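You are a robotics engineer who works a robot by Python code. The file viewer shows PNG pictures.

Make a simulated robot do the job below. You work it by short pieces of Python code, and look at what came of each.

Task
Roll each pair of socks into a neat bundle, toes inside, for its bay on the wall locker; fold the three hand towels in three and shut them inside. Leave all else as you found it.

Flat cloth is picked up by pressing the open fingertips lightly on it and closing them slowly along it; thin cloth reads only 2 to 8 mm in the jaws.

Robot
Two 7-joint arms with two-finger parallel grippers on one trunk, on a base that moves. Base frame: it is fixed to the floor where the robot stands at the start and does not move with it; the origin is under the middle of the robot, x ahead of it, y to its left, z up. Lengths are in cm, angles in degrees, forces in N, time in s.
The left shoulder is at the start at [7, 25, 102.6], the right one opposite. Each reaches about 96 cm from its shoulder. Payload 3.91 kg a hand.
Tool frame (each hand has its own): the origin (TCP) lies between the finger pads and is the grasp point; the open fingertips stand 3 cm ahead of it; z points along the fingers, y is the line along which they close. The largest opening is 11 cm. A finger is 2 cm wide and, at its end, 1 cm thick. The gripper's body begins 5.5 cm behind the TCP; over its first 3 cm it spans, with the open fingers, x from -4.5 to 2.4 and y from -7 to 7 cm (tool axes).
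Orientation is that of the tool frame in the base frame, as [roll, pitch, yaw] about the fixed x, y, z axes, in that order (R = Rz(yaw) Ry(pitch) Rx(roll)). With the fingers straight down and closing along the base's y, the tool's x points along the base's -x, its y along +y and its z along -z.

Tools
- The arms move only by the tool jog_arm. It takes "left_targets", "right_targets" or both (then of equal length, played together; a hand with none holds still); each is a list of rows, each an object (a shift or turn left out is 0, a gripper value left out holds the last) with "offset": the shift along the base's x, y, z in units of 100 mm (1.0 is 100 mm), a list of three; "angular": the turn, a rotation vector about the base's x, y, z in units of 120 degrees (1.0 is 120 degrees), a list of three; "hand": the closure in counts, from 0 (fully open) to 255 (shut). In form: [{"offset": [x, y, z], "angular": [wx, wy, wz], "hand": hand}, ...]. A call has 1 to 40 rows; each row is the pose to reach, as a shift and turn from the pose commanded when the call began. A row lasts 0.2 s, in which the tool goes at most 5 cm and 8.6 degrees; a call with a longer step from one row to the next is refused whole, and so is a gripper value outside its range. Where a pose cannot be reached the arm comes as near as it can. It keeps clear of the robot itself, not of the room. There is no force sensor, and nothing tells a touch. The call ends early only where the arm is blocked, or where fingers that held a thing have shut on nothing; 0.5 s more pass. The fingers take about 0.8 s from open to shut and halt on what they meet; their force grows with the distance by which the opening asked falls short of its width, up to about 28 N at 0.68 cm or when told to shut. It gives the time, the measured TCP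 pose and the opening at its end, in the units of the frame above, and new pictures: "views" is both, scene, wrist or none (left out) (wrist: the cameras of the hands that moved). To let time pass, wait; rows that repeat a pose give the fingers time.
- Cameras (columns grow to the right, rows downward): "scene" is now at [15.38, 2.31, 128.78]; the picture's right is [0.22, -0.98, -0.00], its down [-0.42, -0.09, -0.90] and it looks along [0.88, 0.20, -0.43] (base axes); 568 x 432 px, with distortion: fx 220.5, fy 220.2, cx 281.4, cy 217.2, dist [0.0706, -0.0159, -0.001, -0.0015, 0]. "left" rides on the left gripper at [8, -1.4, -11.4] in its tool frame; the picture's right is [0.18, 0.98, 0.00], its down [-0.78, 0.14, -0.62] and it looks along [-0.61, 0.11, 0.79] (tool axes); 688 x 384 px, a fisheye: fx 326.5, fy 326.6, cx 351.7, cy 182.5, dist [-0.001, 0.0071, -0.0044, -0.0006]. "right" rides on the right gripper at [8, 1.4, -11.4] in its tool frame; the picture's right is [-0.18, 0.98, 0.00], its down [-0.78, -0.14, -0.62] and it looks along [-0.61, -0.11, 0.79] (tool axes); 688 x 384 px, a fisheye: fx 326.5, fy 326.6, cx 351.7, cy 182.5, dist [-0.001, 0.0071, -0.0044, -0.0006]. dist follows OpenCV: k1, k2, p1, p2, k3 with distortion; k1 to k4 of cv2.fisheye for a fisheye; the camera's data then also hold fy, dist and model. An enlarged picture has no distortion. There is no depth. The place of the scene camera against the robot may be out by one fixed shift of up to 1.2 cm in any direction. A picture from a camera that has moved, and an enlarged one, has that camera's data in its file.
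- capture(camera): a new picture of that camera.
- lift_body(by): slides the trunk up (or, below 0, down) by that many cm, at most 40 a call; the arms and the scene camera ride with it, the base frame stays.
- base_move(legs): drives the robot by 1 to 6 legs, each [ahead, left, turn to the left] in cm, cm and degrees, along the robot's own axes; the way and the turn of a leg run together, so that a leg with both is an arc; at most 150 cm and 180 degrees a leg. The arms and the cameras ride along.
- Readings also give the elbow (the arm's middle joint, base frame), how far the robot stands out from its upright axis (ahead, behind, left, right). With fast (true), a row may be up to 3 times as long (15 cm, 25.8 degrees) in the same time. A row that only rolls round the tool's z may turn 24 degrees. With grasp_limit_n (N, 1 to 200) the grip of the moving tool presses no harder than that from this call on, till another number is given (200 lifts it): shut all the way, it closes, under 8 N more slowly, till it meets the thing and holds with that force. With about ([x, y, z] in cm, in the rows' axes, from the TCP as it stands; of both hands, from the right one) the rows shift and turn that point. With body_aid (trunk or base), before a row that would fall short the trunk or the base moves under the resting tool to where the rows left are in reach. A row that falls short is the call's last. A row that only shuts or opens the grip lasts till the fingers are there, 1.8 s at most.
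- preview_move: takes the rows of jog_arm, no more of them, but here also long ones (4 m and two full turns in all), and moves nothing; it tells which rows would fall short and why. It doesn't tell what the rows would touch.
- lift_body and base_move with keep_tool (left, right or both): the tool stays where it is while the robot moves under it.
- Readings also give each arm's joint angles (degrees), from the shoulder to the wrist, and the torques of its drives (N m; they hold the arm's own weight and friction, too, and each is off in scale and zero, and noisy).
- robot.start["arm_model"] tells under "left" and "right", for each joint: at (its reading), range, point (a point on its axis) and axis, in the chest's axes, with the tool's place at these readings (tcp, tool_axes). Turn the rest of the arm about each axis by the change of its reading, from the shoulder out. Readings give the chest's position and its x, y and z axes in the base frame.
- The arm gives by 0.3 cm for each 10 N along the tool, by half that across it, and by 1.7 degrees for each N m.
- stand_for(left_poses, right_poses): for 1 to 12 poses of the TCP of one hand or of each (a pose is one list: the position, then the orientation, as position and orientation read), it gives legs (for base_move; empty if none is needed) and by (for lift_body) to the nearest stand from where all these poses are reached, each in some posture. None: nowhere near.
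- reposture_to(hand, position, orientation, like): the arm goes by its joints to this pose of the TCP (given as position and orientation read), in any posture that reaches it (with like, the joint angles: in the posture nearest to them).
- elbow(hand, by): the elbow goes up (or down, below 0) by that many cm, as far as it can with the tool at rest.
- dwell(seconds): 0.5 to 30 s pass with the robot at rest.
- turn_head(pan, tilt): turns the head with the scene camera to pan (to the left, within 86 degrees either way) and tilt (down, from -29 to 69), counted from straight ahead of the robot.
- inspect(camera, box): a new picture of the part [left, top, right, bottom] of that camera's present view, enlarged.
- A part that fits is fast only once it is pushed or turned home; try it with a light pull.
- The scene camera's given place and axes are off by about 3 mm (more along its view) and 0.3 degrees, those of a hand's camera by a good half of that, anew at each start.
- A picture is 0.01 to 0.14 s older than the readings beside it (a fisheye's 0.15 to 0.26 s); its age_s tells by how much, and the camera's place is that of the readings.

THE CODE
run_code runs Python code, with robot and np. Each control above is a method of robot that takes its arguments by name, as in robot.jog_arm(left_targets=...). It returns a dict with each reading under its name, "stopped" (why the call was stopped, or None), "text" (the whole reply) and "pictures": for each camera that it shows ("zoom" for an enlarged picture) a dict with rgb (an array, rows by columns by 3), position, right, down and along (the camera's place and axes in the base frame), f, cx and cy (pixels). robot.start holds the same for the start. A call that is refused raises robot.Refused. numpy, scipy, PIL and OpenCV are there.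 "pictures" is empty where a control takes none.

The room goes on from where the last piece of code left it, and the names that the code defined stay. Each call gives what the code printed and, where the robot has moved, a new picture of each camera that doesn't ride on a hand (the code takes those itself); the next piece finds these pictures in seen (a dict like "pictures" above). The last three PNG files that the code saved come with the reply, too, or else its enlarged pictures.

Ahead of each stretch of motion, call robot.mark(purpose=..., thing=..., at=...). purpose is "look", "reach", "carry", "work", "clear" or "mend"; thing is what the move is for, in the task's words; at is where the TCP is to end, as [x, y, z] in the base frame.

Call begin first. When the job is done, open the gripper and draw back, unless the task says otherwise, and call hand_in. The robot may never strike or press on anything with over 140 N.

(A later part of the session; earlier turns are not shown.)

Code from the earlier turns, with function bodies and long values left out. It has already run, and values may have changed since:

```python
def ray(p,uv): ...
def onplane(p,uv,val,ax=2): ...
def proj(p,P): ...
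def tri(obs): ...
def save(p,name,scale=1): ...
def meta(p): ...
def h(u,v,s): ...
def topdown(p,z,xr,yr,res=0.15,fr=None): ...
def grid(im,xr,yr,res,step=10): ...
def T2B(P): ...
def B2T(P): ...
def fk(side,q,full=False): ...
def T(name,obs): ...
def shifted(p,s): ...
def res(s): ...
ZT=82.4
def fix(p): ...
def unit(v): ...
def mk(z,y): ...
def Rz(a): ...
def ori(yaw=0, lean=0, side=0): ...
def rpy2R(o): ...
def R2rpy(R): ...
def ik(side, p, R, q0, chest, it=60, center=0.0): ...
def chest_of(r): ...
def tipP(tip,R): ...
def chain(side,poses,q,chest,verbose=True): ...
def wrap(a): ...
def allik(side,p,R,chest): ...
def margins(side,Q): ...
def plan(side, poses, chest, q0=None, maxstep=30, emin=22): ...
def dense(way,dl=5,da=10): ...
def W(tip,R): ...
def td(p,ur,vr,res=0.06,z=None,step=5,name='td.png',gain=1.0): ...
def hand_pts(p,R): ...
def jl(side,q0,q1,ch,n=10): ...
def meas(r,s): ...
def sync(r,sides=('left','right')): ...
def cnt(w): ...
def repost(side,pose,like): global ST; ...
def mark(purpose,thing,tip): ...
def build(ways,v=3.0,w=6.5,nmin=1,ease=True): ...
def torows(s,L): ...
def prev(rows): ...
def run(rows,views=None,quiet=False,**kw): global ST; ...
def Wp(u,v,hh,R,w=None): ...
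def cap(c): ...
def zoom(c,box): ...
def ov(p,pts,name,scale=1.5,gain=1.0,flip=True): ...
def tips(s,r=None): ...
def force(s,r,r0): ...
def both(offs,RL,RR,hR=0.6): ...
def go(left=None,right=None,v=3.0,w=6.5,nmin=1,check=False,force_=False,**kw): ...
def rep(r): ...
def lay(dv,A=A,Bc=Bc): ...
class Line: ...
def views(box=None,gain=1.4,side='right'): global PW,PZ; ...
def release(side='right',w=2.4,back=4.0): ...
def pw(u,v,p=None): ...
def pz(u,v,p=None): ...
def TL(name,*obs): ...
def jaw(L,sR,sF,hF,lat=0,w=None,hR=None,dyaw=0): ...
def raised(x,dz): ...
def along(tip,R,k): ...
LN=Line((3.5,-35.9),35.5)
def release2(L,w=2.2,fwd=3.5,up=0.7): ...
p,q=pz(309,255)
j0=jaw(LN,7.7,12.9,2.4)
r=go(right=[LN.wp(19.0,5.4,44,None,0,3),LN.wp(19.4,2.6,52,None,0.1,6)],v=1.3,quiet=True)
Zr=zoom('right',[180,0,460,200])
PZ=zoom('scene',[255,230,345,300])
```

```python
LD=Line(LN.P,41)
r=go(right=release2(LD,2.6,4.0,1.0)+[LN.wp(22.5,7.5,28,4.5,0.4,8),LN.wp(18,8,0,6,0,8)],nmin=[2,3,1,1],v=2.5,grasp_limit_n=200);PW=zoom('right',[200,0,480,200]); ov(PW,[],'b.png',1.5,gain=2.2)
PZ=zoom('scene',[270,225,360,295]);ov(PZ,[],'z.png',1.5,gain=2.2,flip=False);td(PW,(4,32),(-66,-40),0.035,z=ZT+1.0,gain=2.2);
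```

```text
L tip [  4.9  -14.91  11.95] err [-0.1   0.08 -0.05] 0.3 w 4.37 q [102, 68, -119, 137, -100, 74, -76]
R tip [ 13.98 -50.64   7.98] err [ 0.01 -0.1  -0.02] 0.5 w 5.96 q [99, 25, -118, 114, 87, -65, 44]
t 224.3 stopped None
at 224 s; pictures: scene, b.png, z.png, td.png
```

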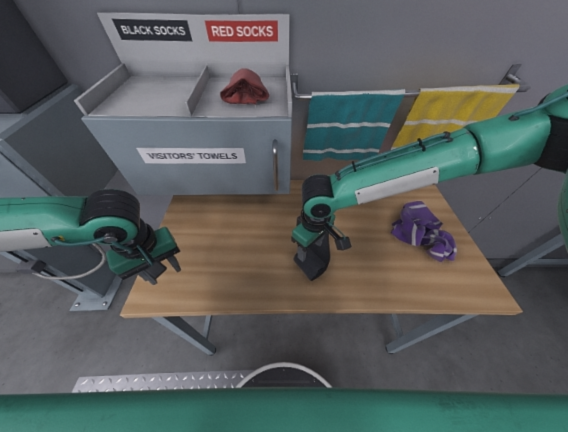

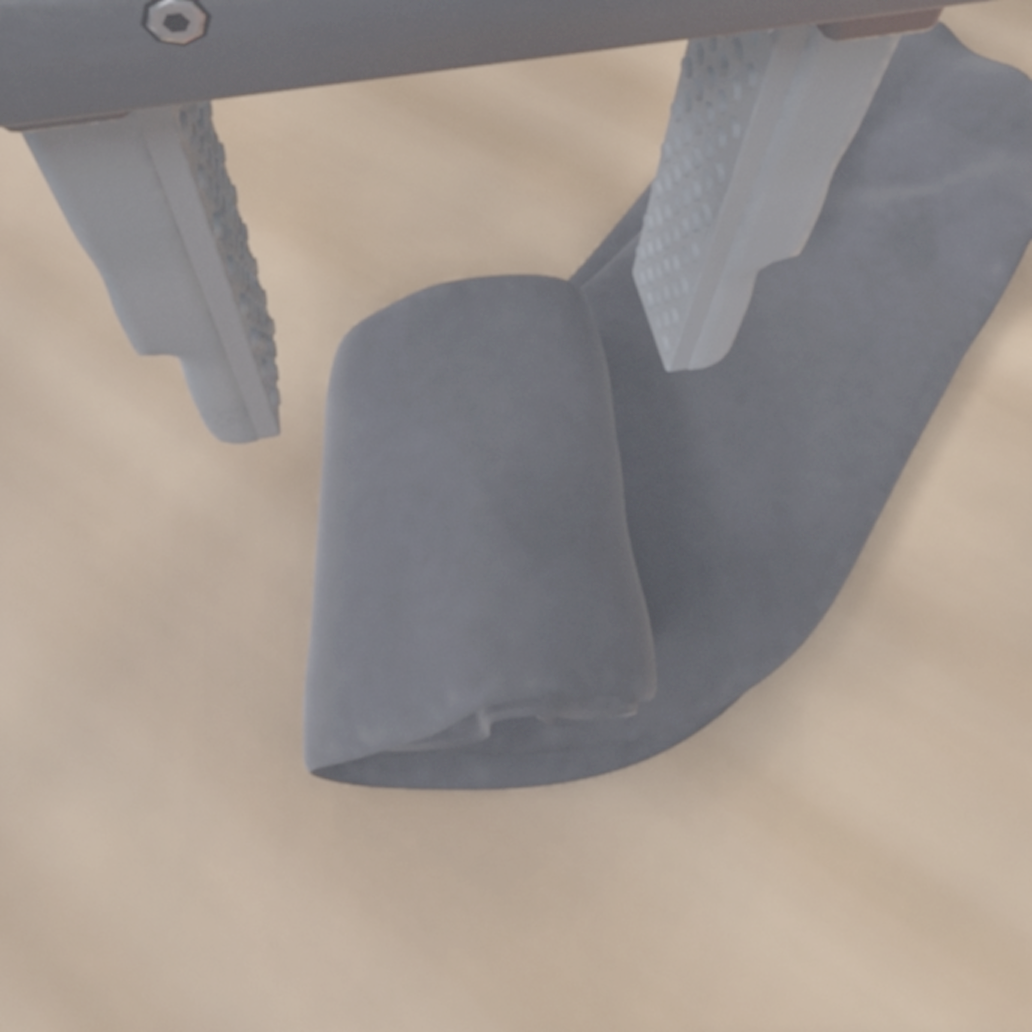

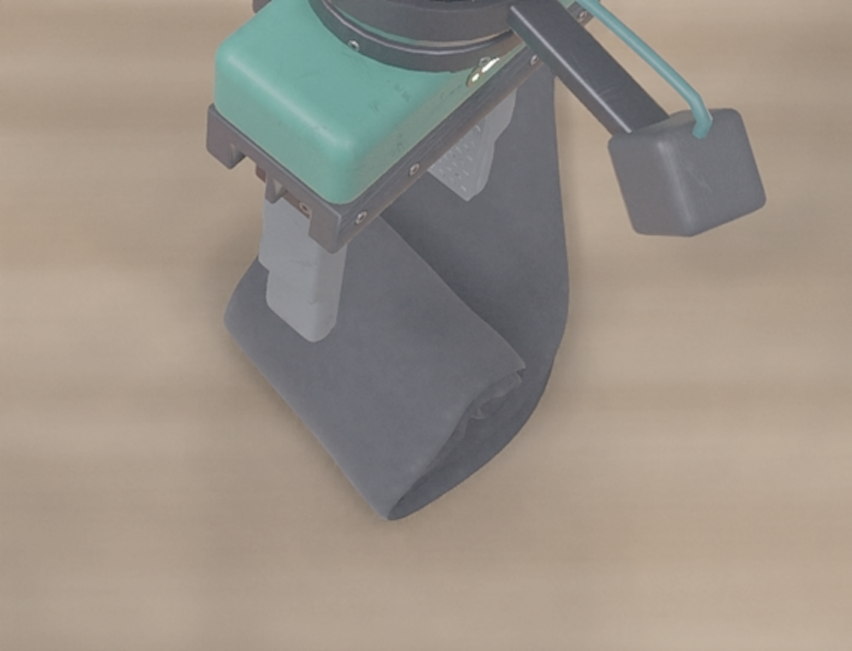

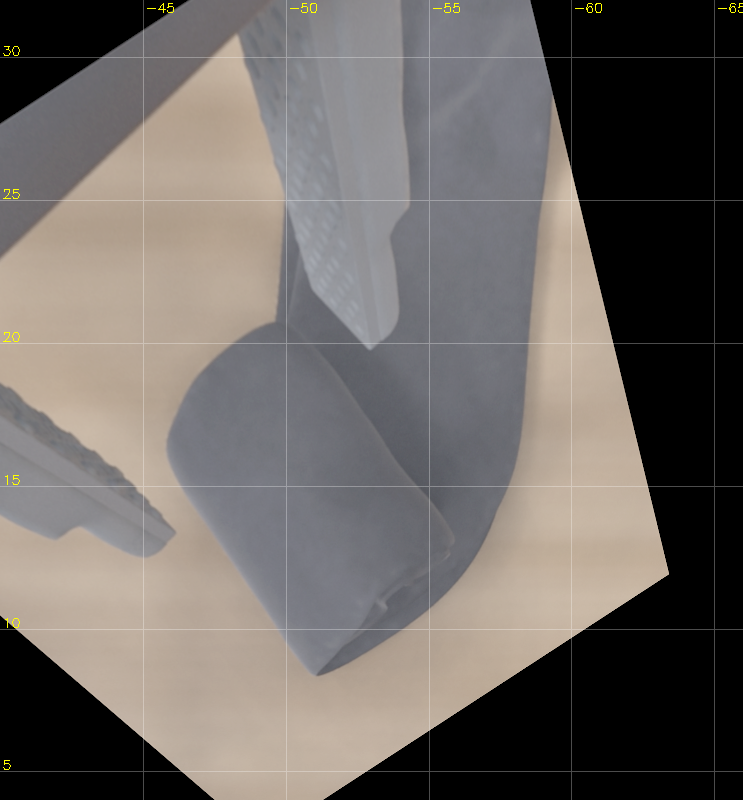

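```python
LN=Line((11.9,-48.5),38);H0=-0.05
j0=jaw(LN,-1.2,4.9,2.9,0.2)
mark('work','black socks (roll)',(14,-54,ZT+6))
r=go(right=[raised(j0,2.2),j0],v=[2.5,1.0],quiet=True);Zr=zoom('right',[180,0,460,200]); ov(Zr,[],'a.png',1.1,gain=2.2)
r=go(right=[jaw(LN,0.8,4.9,2.2,0.2),jaw(LN,2.4,4.9,1.8,0.2)],nmin=3);Zr=zoom('right',[180,0,460,200]); ov(Zr,[],'b.png',1.1,gain=2.2)
```

```text
L tip [  4.89 -14.92  11.96] err [-0.1   0.07 -0.04] 0.3 w 4.37 q [102, 68, -119, 137, -100, 75, -76]
R tip [ 14.28 -51.21   1.07] err [-0.02  0.04 -0.05] 0.3 w 2.7 q [95, 6, -129, 111, 69, -80, 72]
t 227.7 stopped None
at 228 s; pictures: scene, a.png, b.png
```

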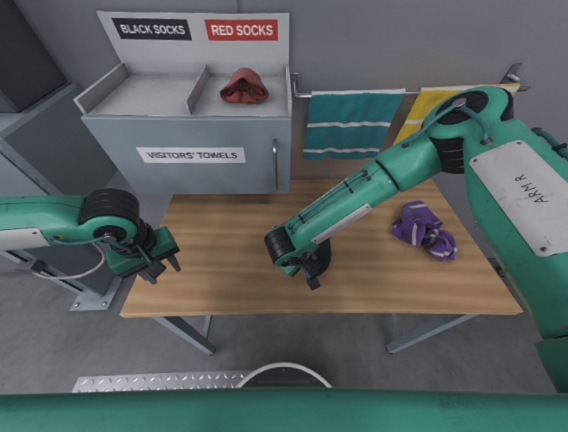

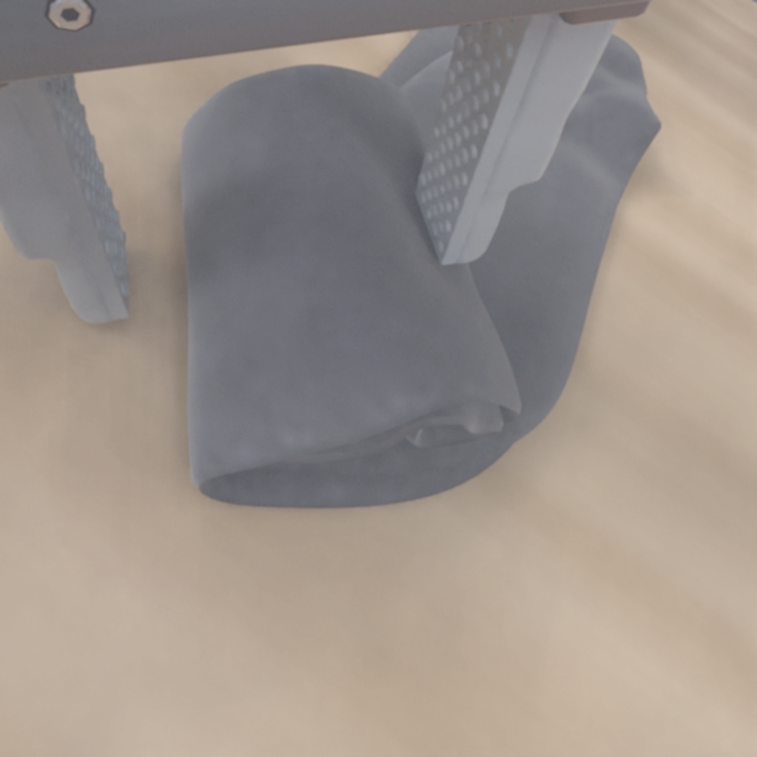

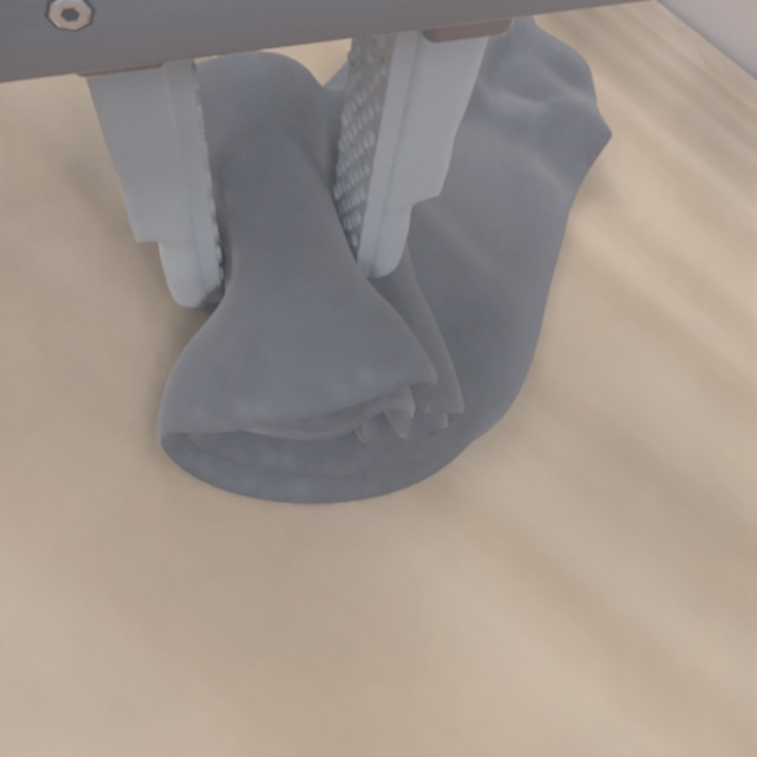

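```python
H0=0.0
r=go(right=[jaw(LN,3.5,5.0,1.8,0.2),LN.wp(4.3,1.1,-40,0,0.2)],nmin=[2,3],grasp_limit_n=18,quiet=True);print(r['right_width']);Zr=zoom('right',[180,0,460,200]); ov(Zr,[],'a.png',1.1,gain=2.2)
assert r['right_width']>0.6
r=go(right=[Wp(14.6,-52.2,3.4,ori(42,0,-24)),Wp(12.5,-53.4,5.0,ori(50,0,-8)),Wp(6.5,-53.6,5.2,ori(56,0,6))],v=1.6);PW=zoom('right',[140,0,480,240]); ov(PW,[],'b.png',1.1,gain=2.2)
PZ=zoom('scene',[265,215,375,310]);td(PZ,(0,32),(-66,-40),0.04,z=ZT+0.6,gain=2.2);
```

```text
1.12
L tip [  4.88 -14.92  11.98] err [-0.12  0.07 -0.02] 0.3 w 4.37 q [101, 68, -119, 137, -101, 74, -76]
R tip [  6.46 -53.58   5.21] err [-0.05  0.02  0.01] 0.2 w 1.1 q [96, 31, -122, 124, 82, -60, 36]
t 231.7 stopped None
at 232 s; pictures: scene, a.png, b.png, td.png
```

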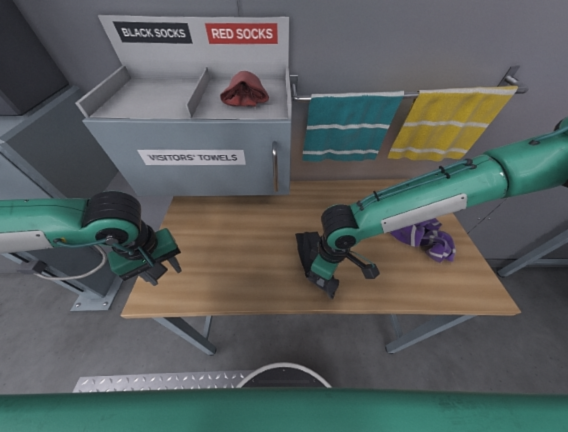

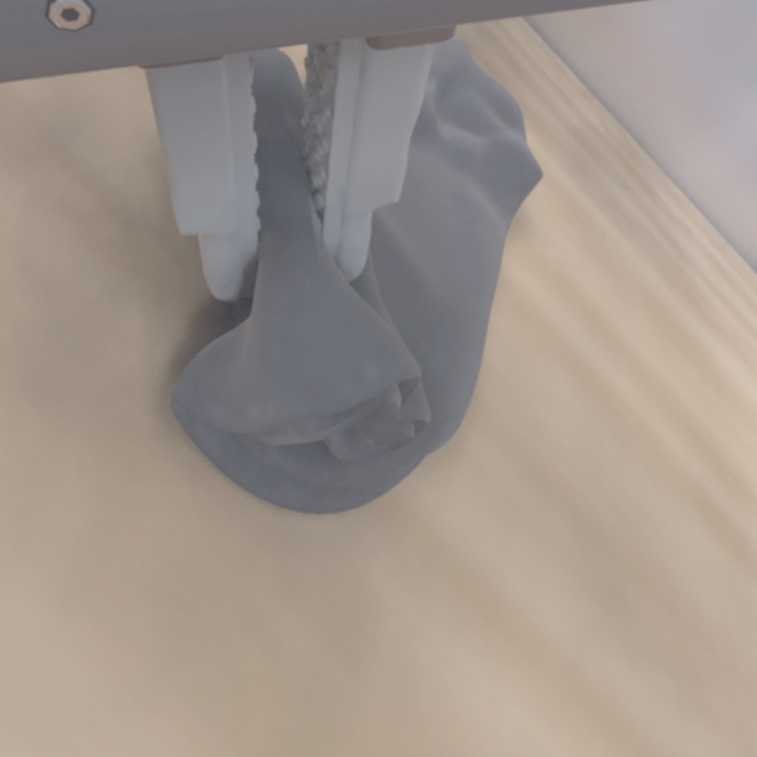

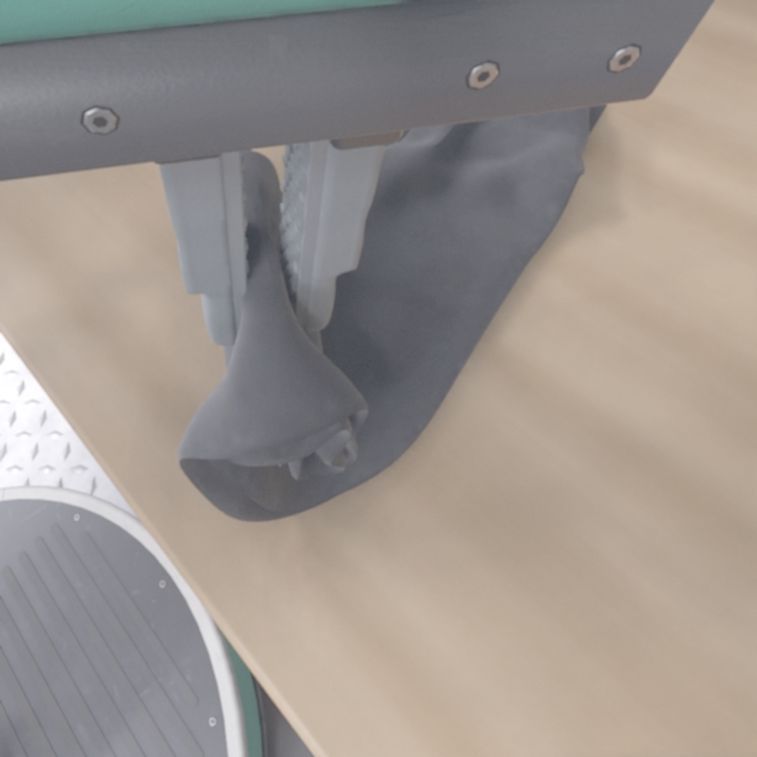

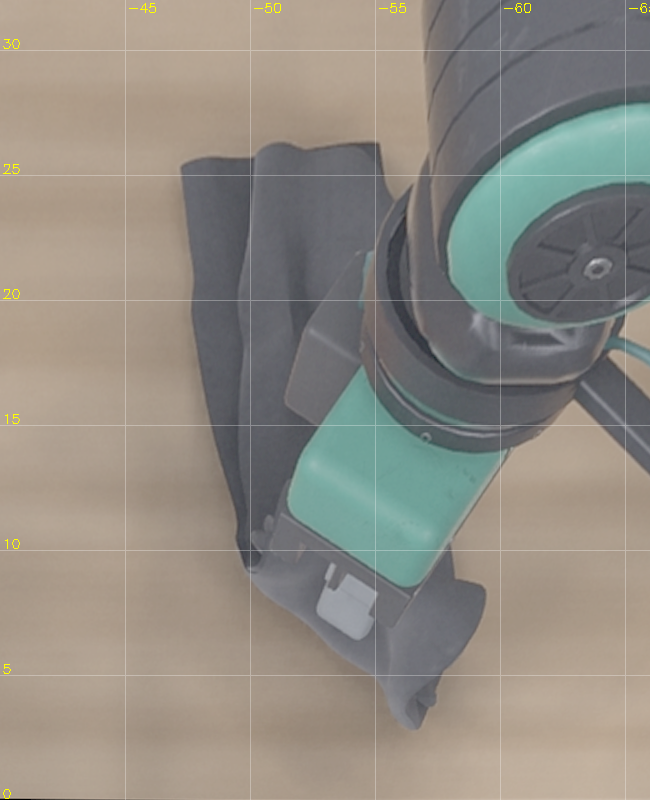

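```python
Rw=[Wp(9.5,-53.8,5.3,ori(74,5,26)),Wp(12.0,-53.5,4.4,ori(90,10,44)),Wp(12.4,-53.4,2.9,ori(97,11,52))]
r=go(right=Rw,v=1.4);PW=zoom('right',[160,0,480,220]); ov(PW,[],'b.png',1.1,gain=2.2)
PZ=zoom('scene',[270,220,370,305]);ov(PZ,[],'z.png',1.5,gain=2.2,flip=False);
```

```text
L tip [  4.9  -14.92  11.96] err [-0.1   0.07 -0.04] 0.3 w 4.37 q [101, 68, -119, 137, -101, 74, -76]
R tip [ 12.37 -53.41   2.91] err [-0.03 -0.02  0.01] 0.4 w 1.04 q [78, 23, -110, 77, 130, -92, -45]
t 234.8 stopped None
at 235 s; pictures: scene, b.png, z.png
```

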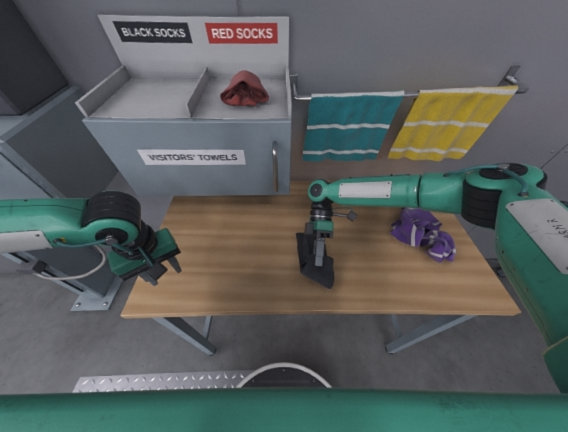

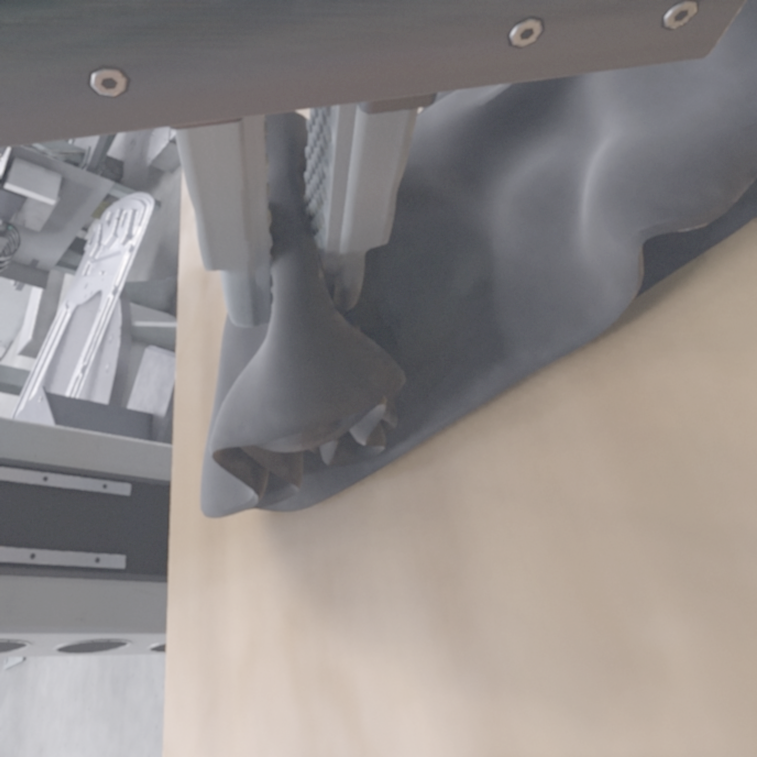

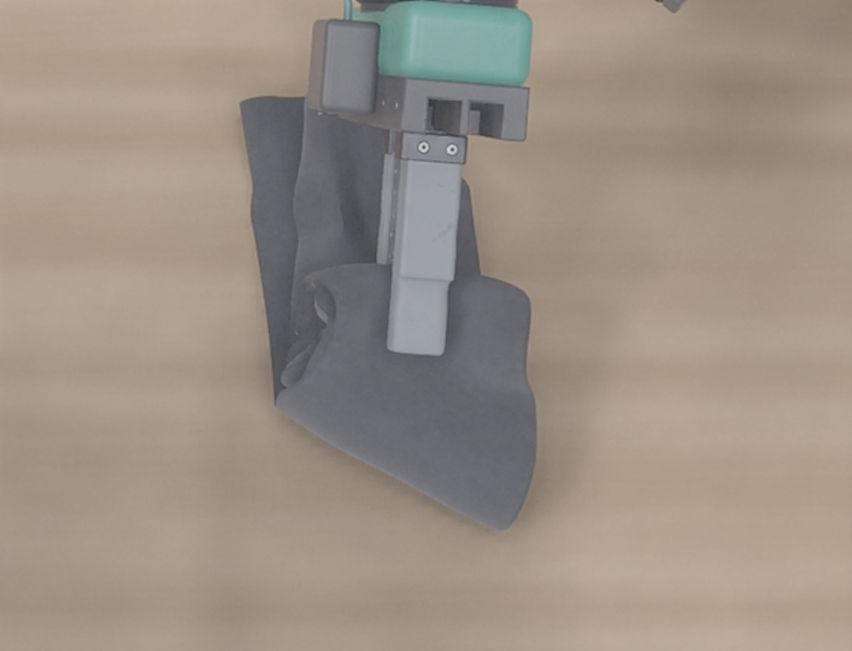

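```python
LD=Line((0,0),94)
r=go(right=release2(LD,3.0,4.2,1.0)+[Wp(16,-54,8.5,ori(95,8,28),5),Wp(11,-54,9,ori(90,0,0),7)],nmin=[2,3,1,1],v=2.5,grasp_limit_n=200);PW=zoom('right',[180,0,500,220]); ov(PW,[],'b.png',1.5,gain=2.2)
PZ=zoom('scene',[270,220,370,305]);ov(PZ,[],'z.png',1.5,gain=2.2,flip=False);td(PW,(0,30),(-66,-42),0.035,z=ZT+1.0,gain=2.2);
```

```text
L tip [  4.94 -14.95  11.95] err [-0.06  0.04 -0.05] 0.3 w 4.37 q [102, 68, -119, 137, -101, 74, -76]
R tip [ 11.01 -54.02   8.94] err [ 0.   -0.03 -0.06] 0.2 w 6.98 q [99, 31, -118, 122, 84, -66, -1]
t 238.3 stopped None
at 238 s; pictures: scene, b.png, z.png, td.png
```

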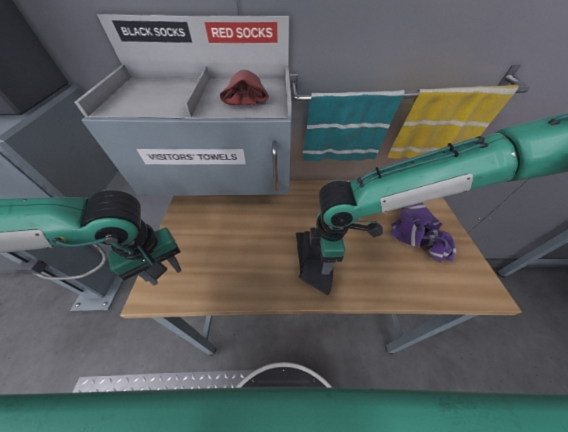

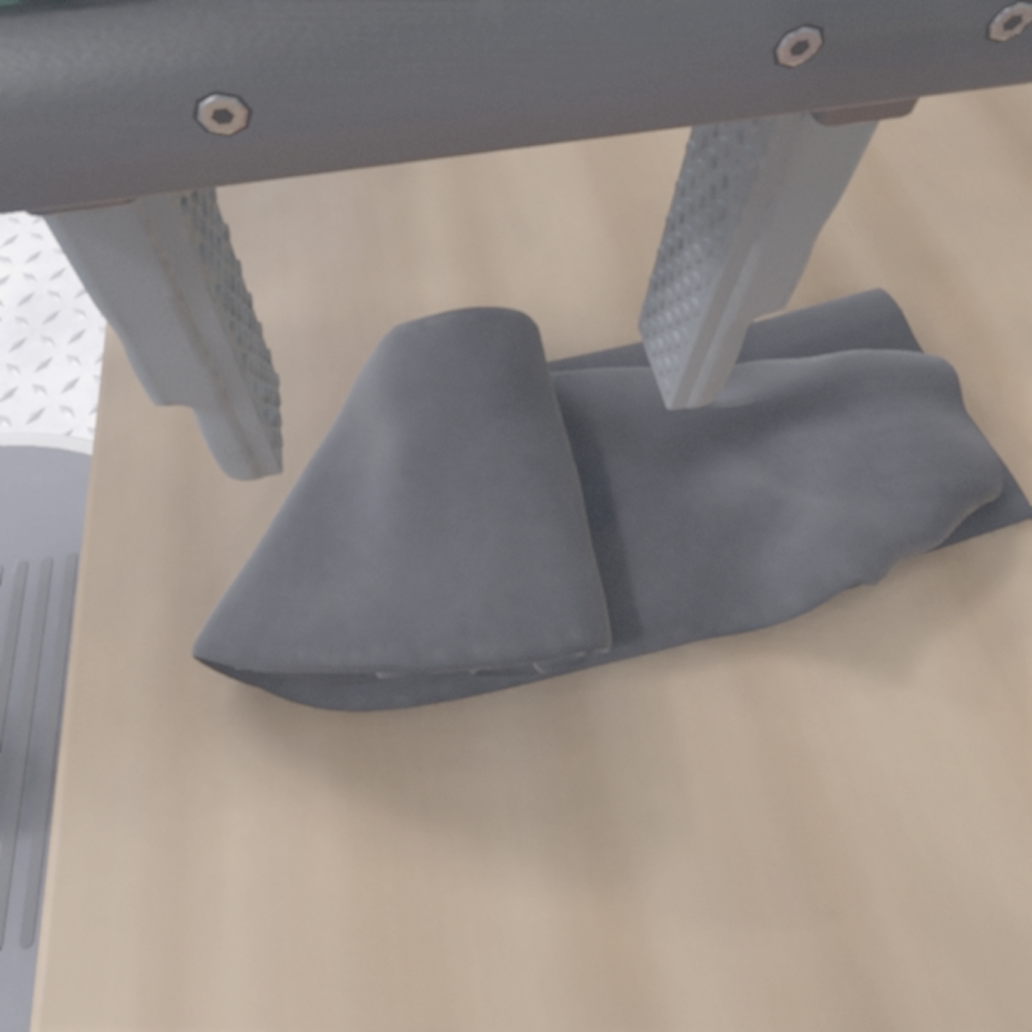

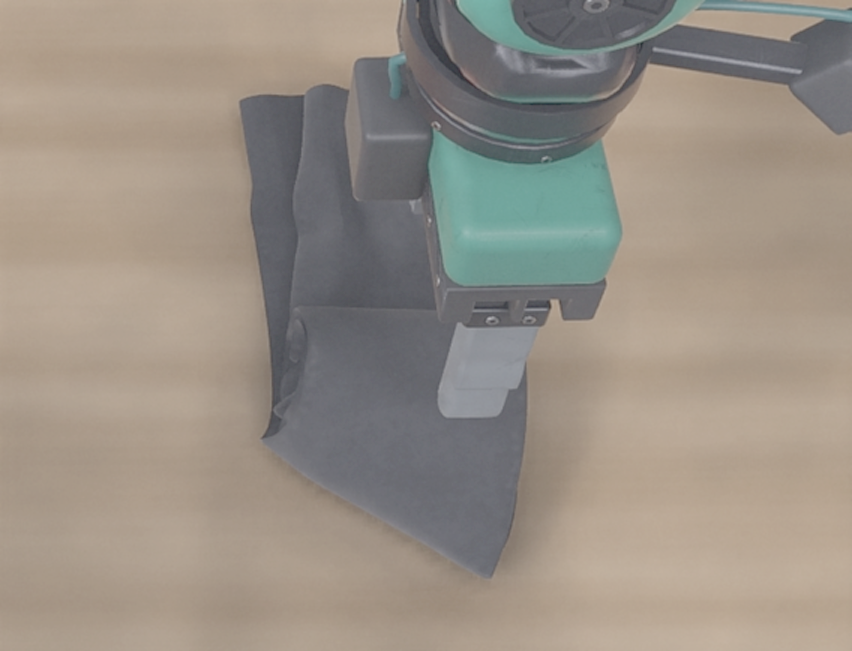

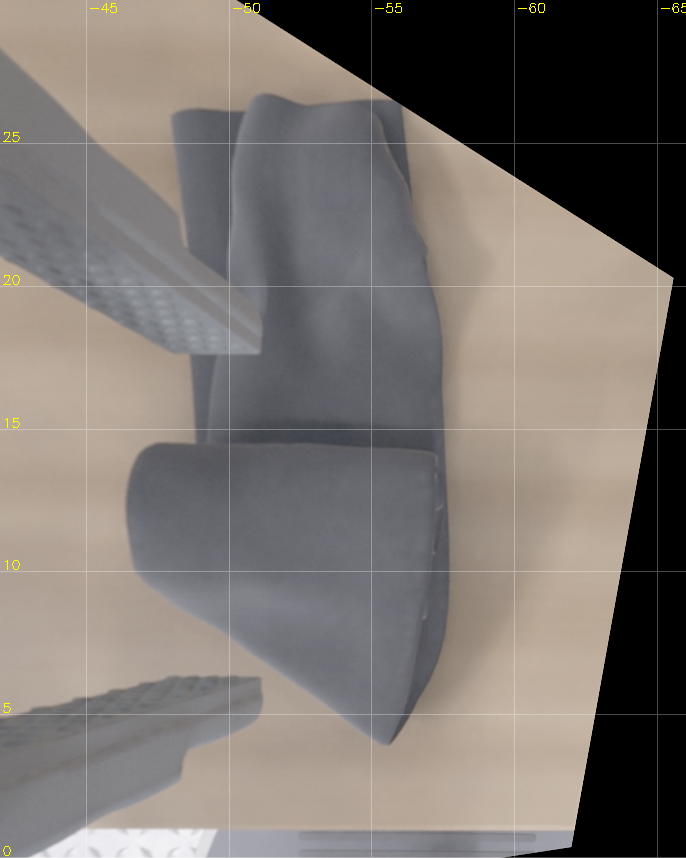

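```python
LN=Line((6.0,-52.6),90);H0=-0.05
j0=jaw(LN,-1.8,6.2,3.4)
mark('work','black socks (roll)',(14,-55,ZT+6))
r=go(right=[raised(j0,2.2),j0],v=[2.5,1.0],quiet=True);Zr=zoom('right',[160,0,480,220]); ov(Zr,[],'a.png',1.1,gain=2.2)
H0=0.0
r=go(right=[jaw(LN,0.8,6.2,2.7),jaw(LN,3.2,6.2,2.2)],nmin=[4,3]);Zr=zoom('right',[160,0,480,220]); ov(Zr,[],'b.png',1.1,gain=2.2)
```

```text
L tip [  4.9  -14.92  11.96] err [-0.1   0.07 -0.04] 0.3 w 4.37 q [102, 68, -119, 137, -101, 74, -76]
R tip [ 10.7  -52.6    1.33] err [-0.01  0.   -0.03] 0.3 w 3.55 q [86, 24, -127, 129, 33, -78, 32]
t 242.3 stopped None
at 242 s; pictures: scene, a.png, b.png
```

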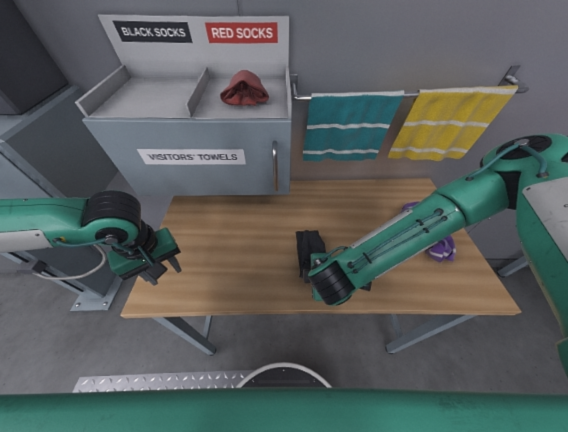

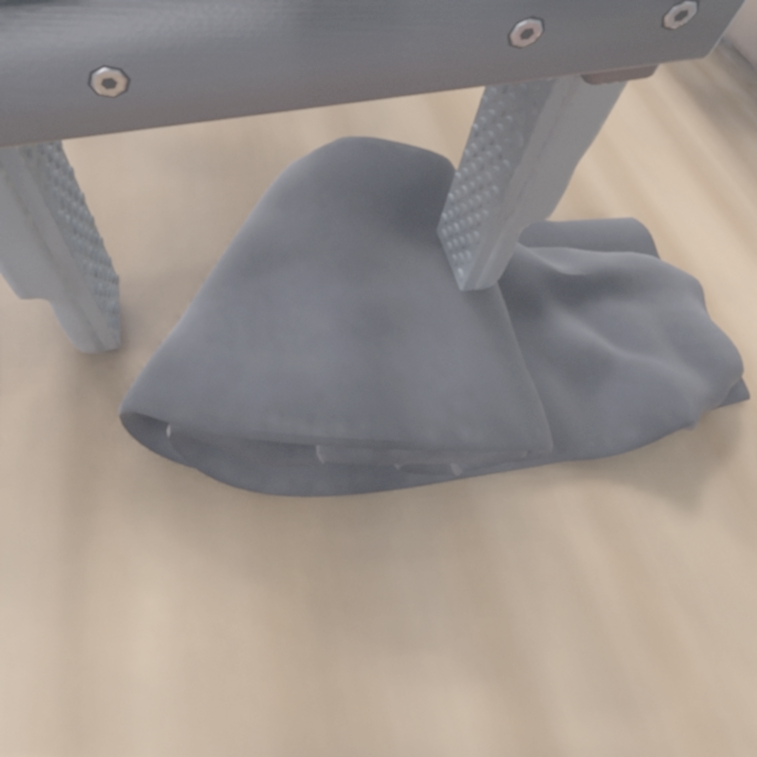

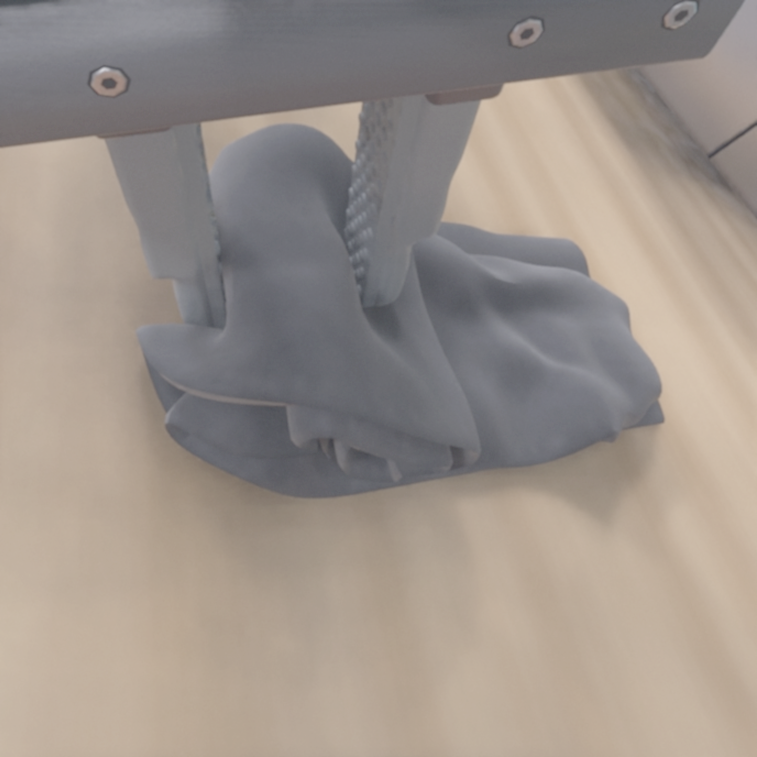

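```python
r=go(right=[jaw(LN,4.7,6.5,2.1),LN.wp(5.6,1.2,-38,0)],nmin=[2,3],grasp_limit_n=18,quiet=True);print(r['right_width']);Zr=zoom('right',[160,0,480,220]); ov(Zr,[],'a.png',1.1,gain=2.2)
assert r['right_width']>0.7
r=go(right=[Wp(10.8,-52.8,3.6,ori(90,0,-22)),Wp(7.0,-54.0,5.6,ori(92,0,4))],v=1.6);PW=zoom('right',[140,0,480,240]); ov(PW,[],'b.png',1.1,gain=2.2)
PZ=zoom('scene',[265,215,375,310]);td(PZ,(0,32),(-66,-40),0.04,z=ZT+0.6,gain=2.2);
```

```text
1.64
L tip [  4.91 -14.91  11.96] err [-0.09  0.08 -0.04] 0.3 w 4.37 q [102, 68, -119, 137, -101, 74, -76]
R tip [  7.02 -54.01   5.55] err [ 0.02 -0.01 -0.05] 0.1 w 1.39 q [92, 32, -116, 123, 81, -68, 0]
t 245.8 stopped None
at 246 s; pictures: scene, a.png, b.png, td.png
```

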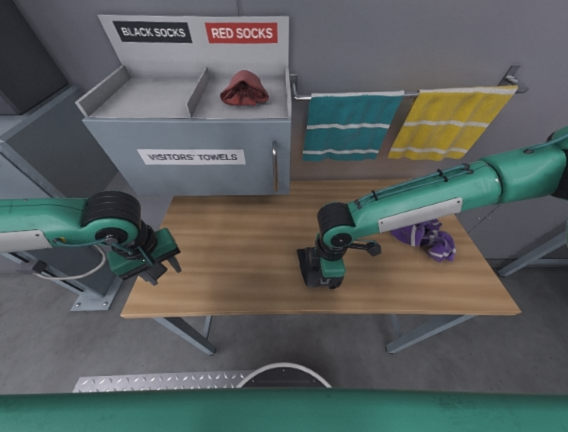

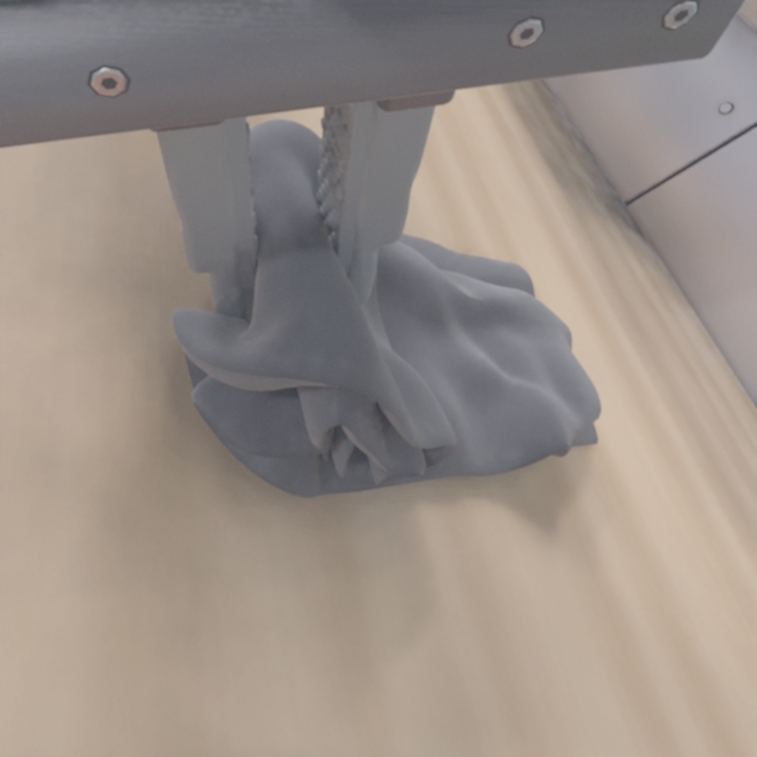

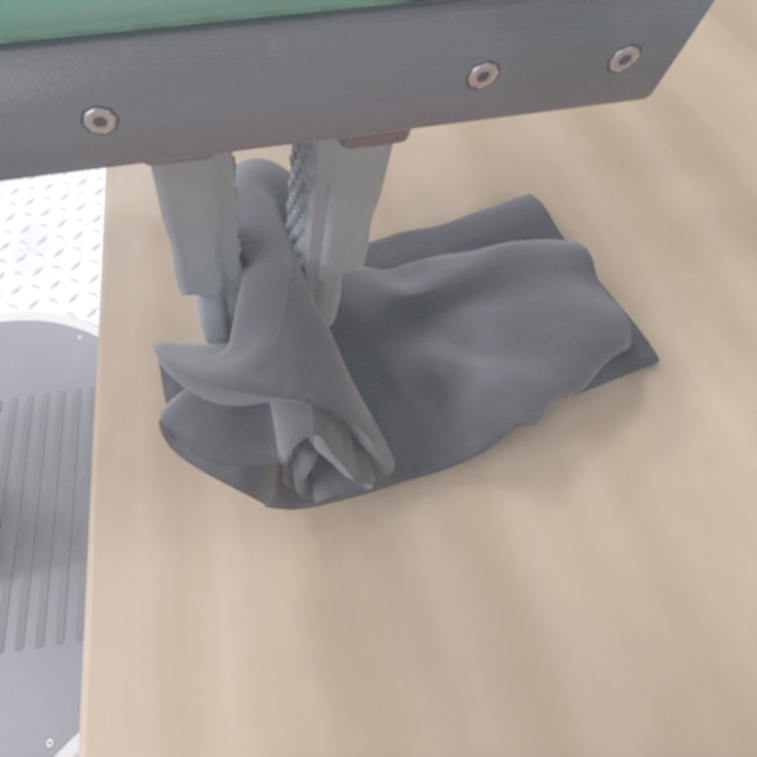

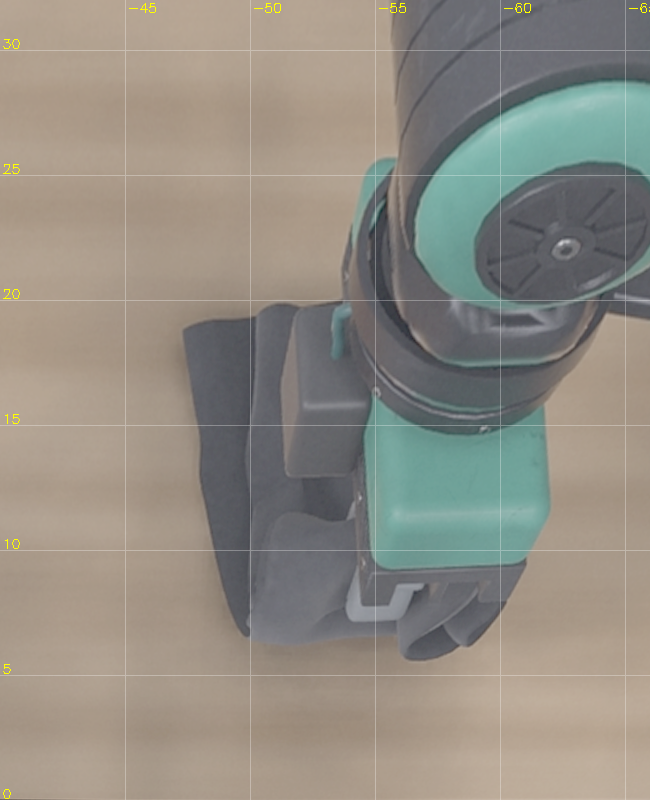

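```python
Rw=[Wp(10.0,-53.5,6.0,ori(95,4,26)),Wp(12.8,-53.0,5.0,ori(98,8,45)),Wp(13.4,-52.8,3.1,ori(99,10,53))]
r=go(right=Rw,v=1.4,quiet=True);PW=zoom('right',[160,0,480,220]); ov(PW,[],'a.png',1.1,gain=2.2)
LD=Line((0,0),94)
r=go(right=release2(LD,3.8,4.5,1.2)+[Wp(17,-54,9.5,ori(97,8,28),6),Wp(12,-53,10,ori(95,0,0),8)],nmin=[2,3,1,1],v=2.5,grasp_limit_n=200);PW=zoom('right',[180,0,500,220]); ov(PW,[],'b.png',1.5,gain=2.2)
PZ=zoom('scene',[270,220,370,305]);ov(PZ,[],'z.png',1.5,gain=2.2,flip=False);
```

```text
L tip [  4.88 -14.92  11.97] err [-0.12  0.07 -0.03] 0.3 w 4.37 q [101, 68, -119, 137, -101, 74, -75]
R tip [ 12.01 -53.05   9.96] err [-0.   -0.06 -0.04] 0.4 w 7.96 q [98, 31, -115, 120, 85, -69, -7]
t 252.1 stopped None
at 252 s; pictures: scene, a.png, b.png, z.png
```

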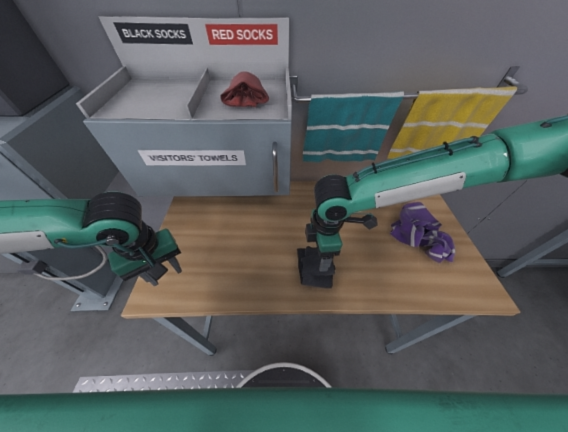

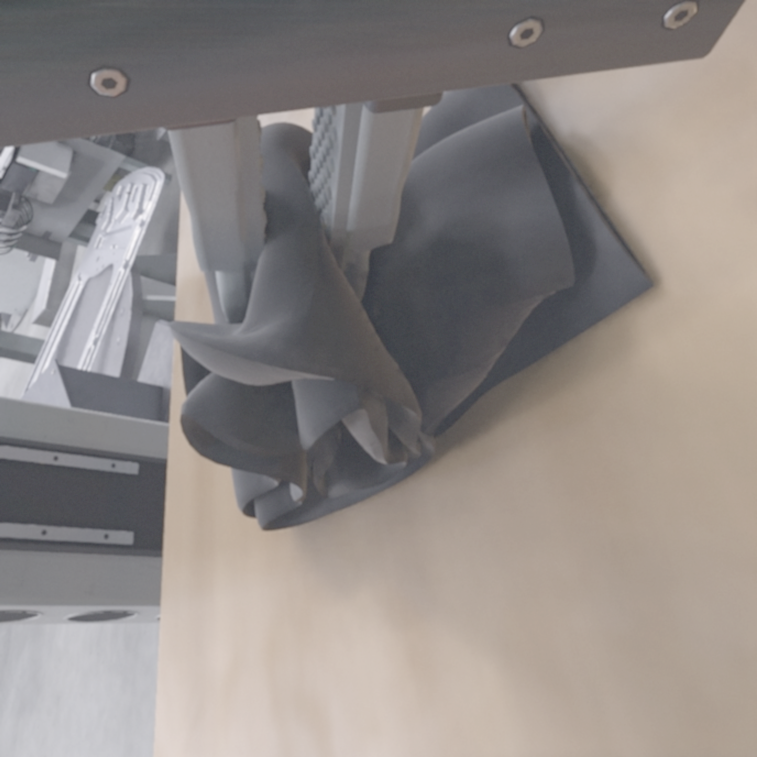

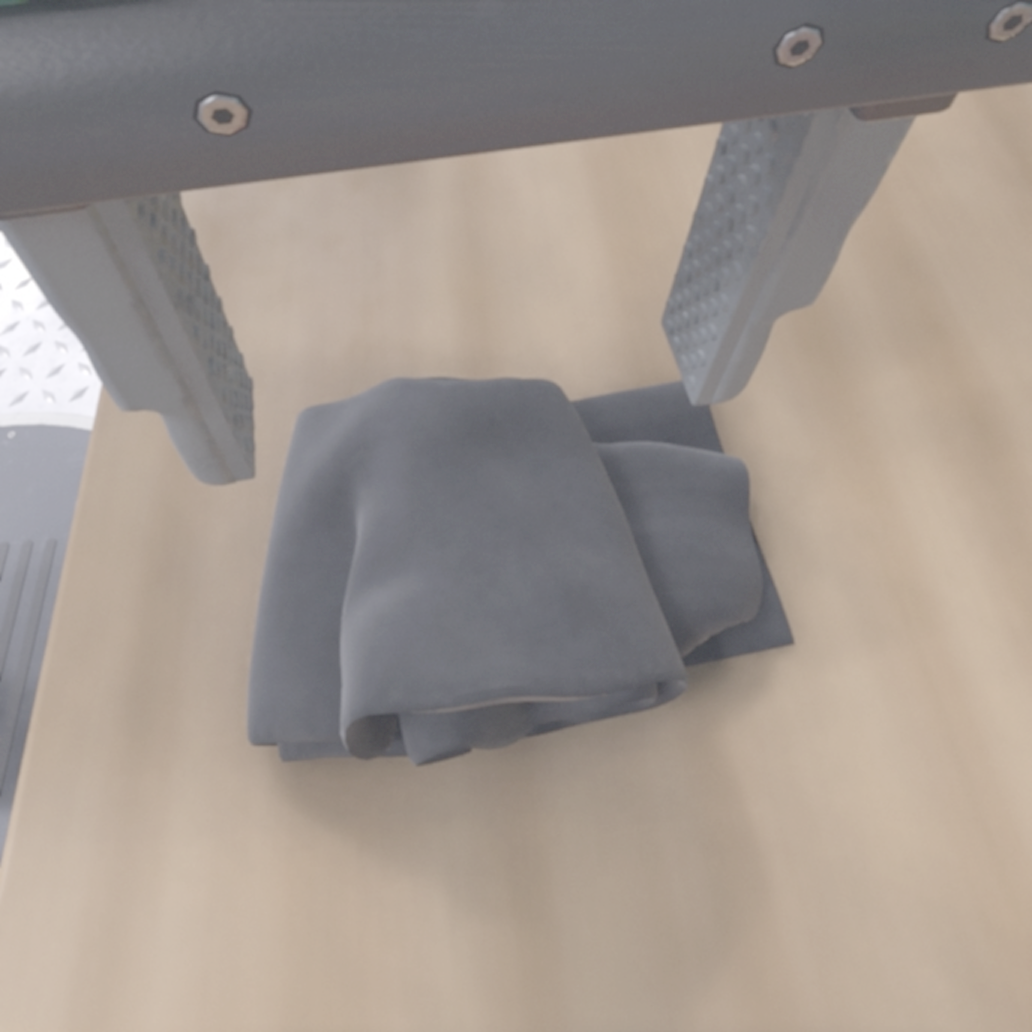

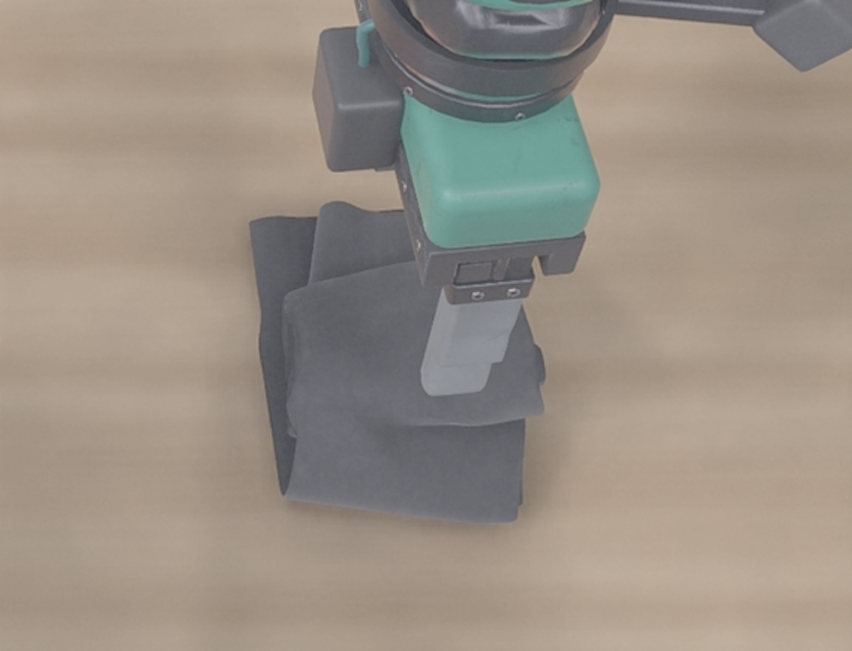

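```python
TL('rear R',pw(250,742),pz(517,519));TL('rear L',pw(298,411),pz(284,496));TL('cuff L',pw(700,378),pz(249,221));TL('front L',pw(556,381),pz(286,296));TL('pleat',pw(345,745),pz(543,413))
LN=Line((6.3,-53.4),95);H0=-0.05
j0=jaw(LN,-1.5,7.2,3.9)
mark('work','black socks (roll)',(14,-53,ZT+6))
r=go(right=[raised(j0,2.5),j0],v=[2.5,1.0],quiet=True);Zr=zoom('right',[160,0,480,220]); ov(Zr,[],'a.png',1.1,gain=2.2)
H0=0.0
r=go(right=[jaw(LN,1.4,7.3,3.2),jaw(LN,4.0,7.4,2.6)],nmin=[4,3]);Zr=zoom('right',[160,0,480,220]); ov(Zr,[],'b.png',1.1,gain=2.2)
```

```text
rear R [  6.3 -57.   82.8] loc [ 0.3 -4.4  0.4] [0.06, 0.06]
rear L [  7.2 -48.1  83.3] loc [1.2 4.5 0.9] [0.17, 0.17]
cuff L [ 20.2 -47.5  82.3] loc [14.2  5.1 -0.1] [0.26, 0.26]
front L [ 15.  -48.6  84.8] loc [9.  4.  2.4] [0.2, 0.2]
pleat [  9.  -57.8  86.1] loc [ 3.  -5.2  3.7] [0.05, 0.05]
L tip [  4.9  -14.93  11.96] err [-0.1   0.06 -0.04] 0.3 w 4.37 q [102, 68, -119, 137, -101, 74, -76]
R tip [ 11.96 -52.92   1.54] err [-0.01 -0.02 -0.02] 0.2 w 4.01 q [86, 27, -126, 129, 29, -75, 25]
t 255.5 stopped None
at 256 s; pictures: scene, a.png, b.png
```

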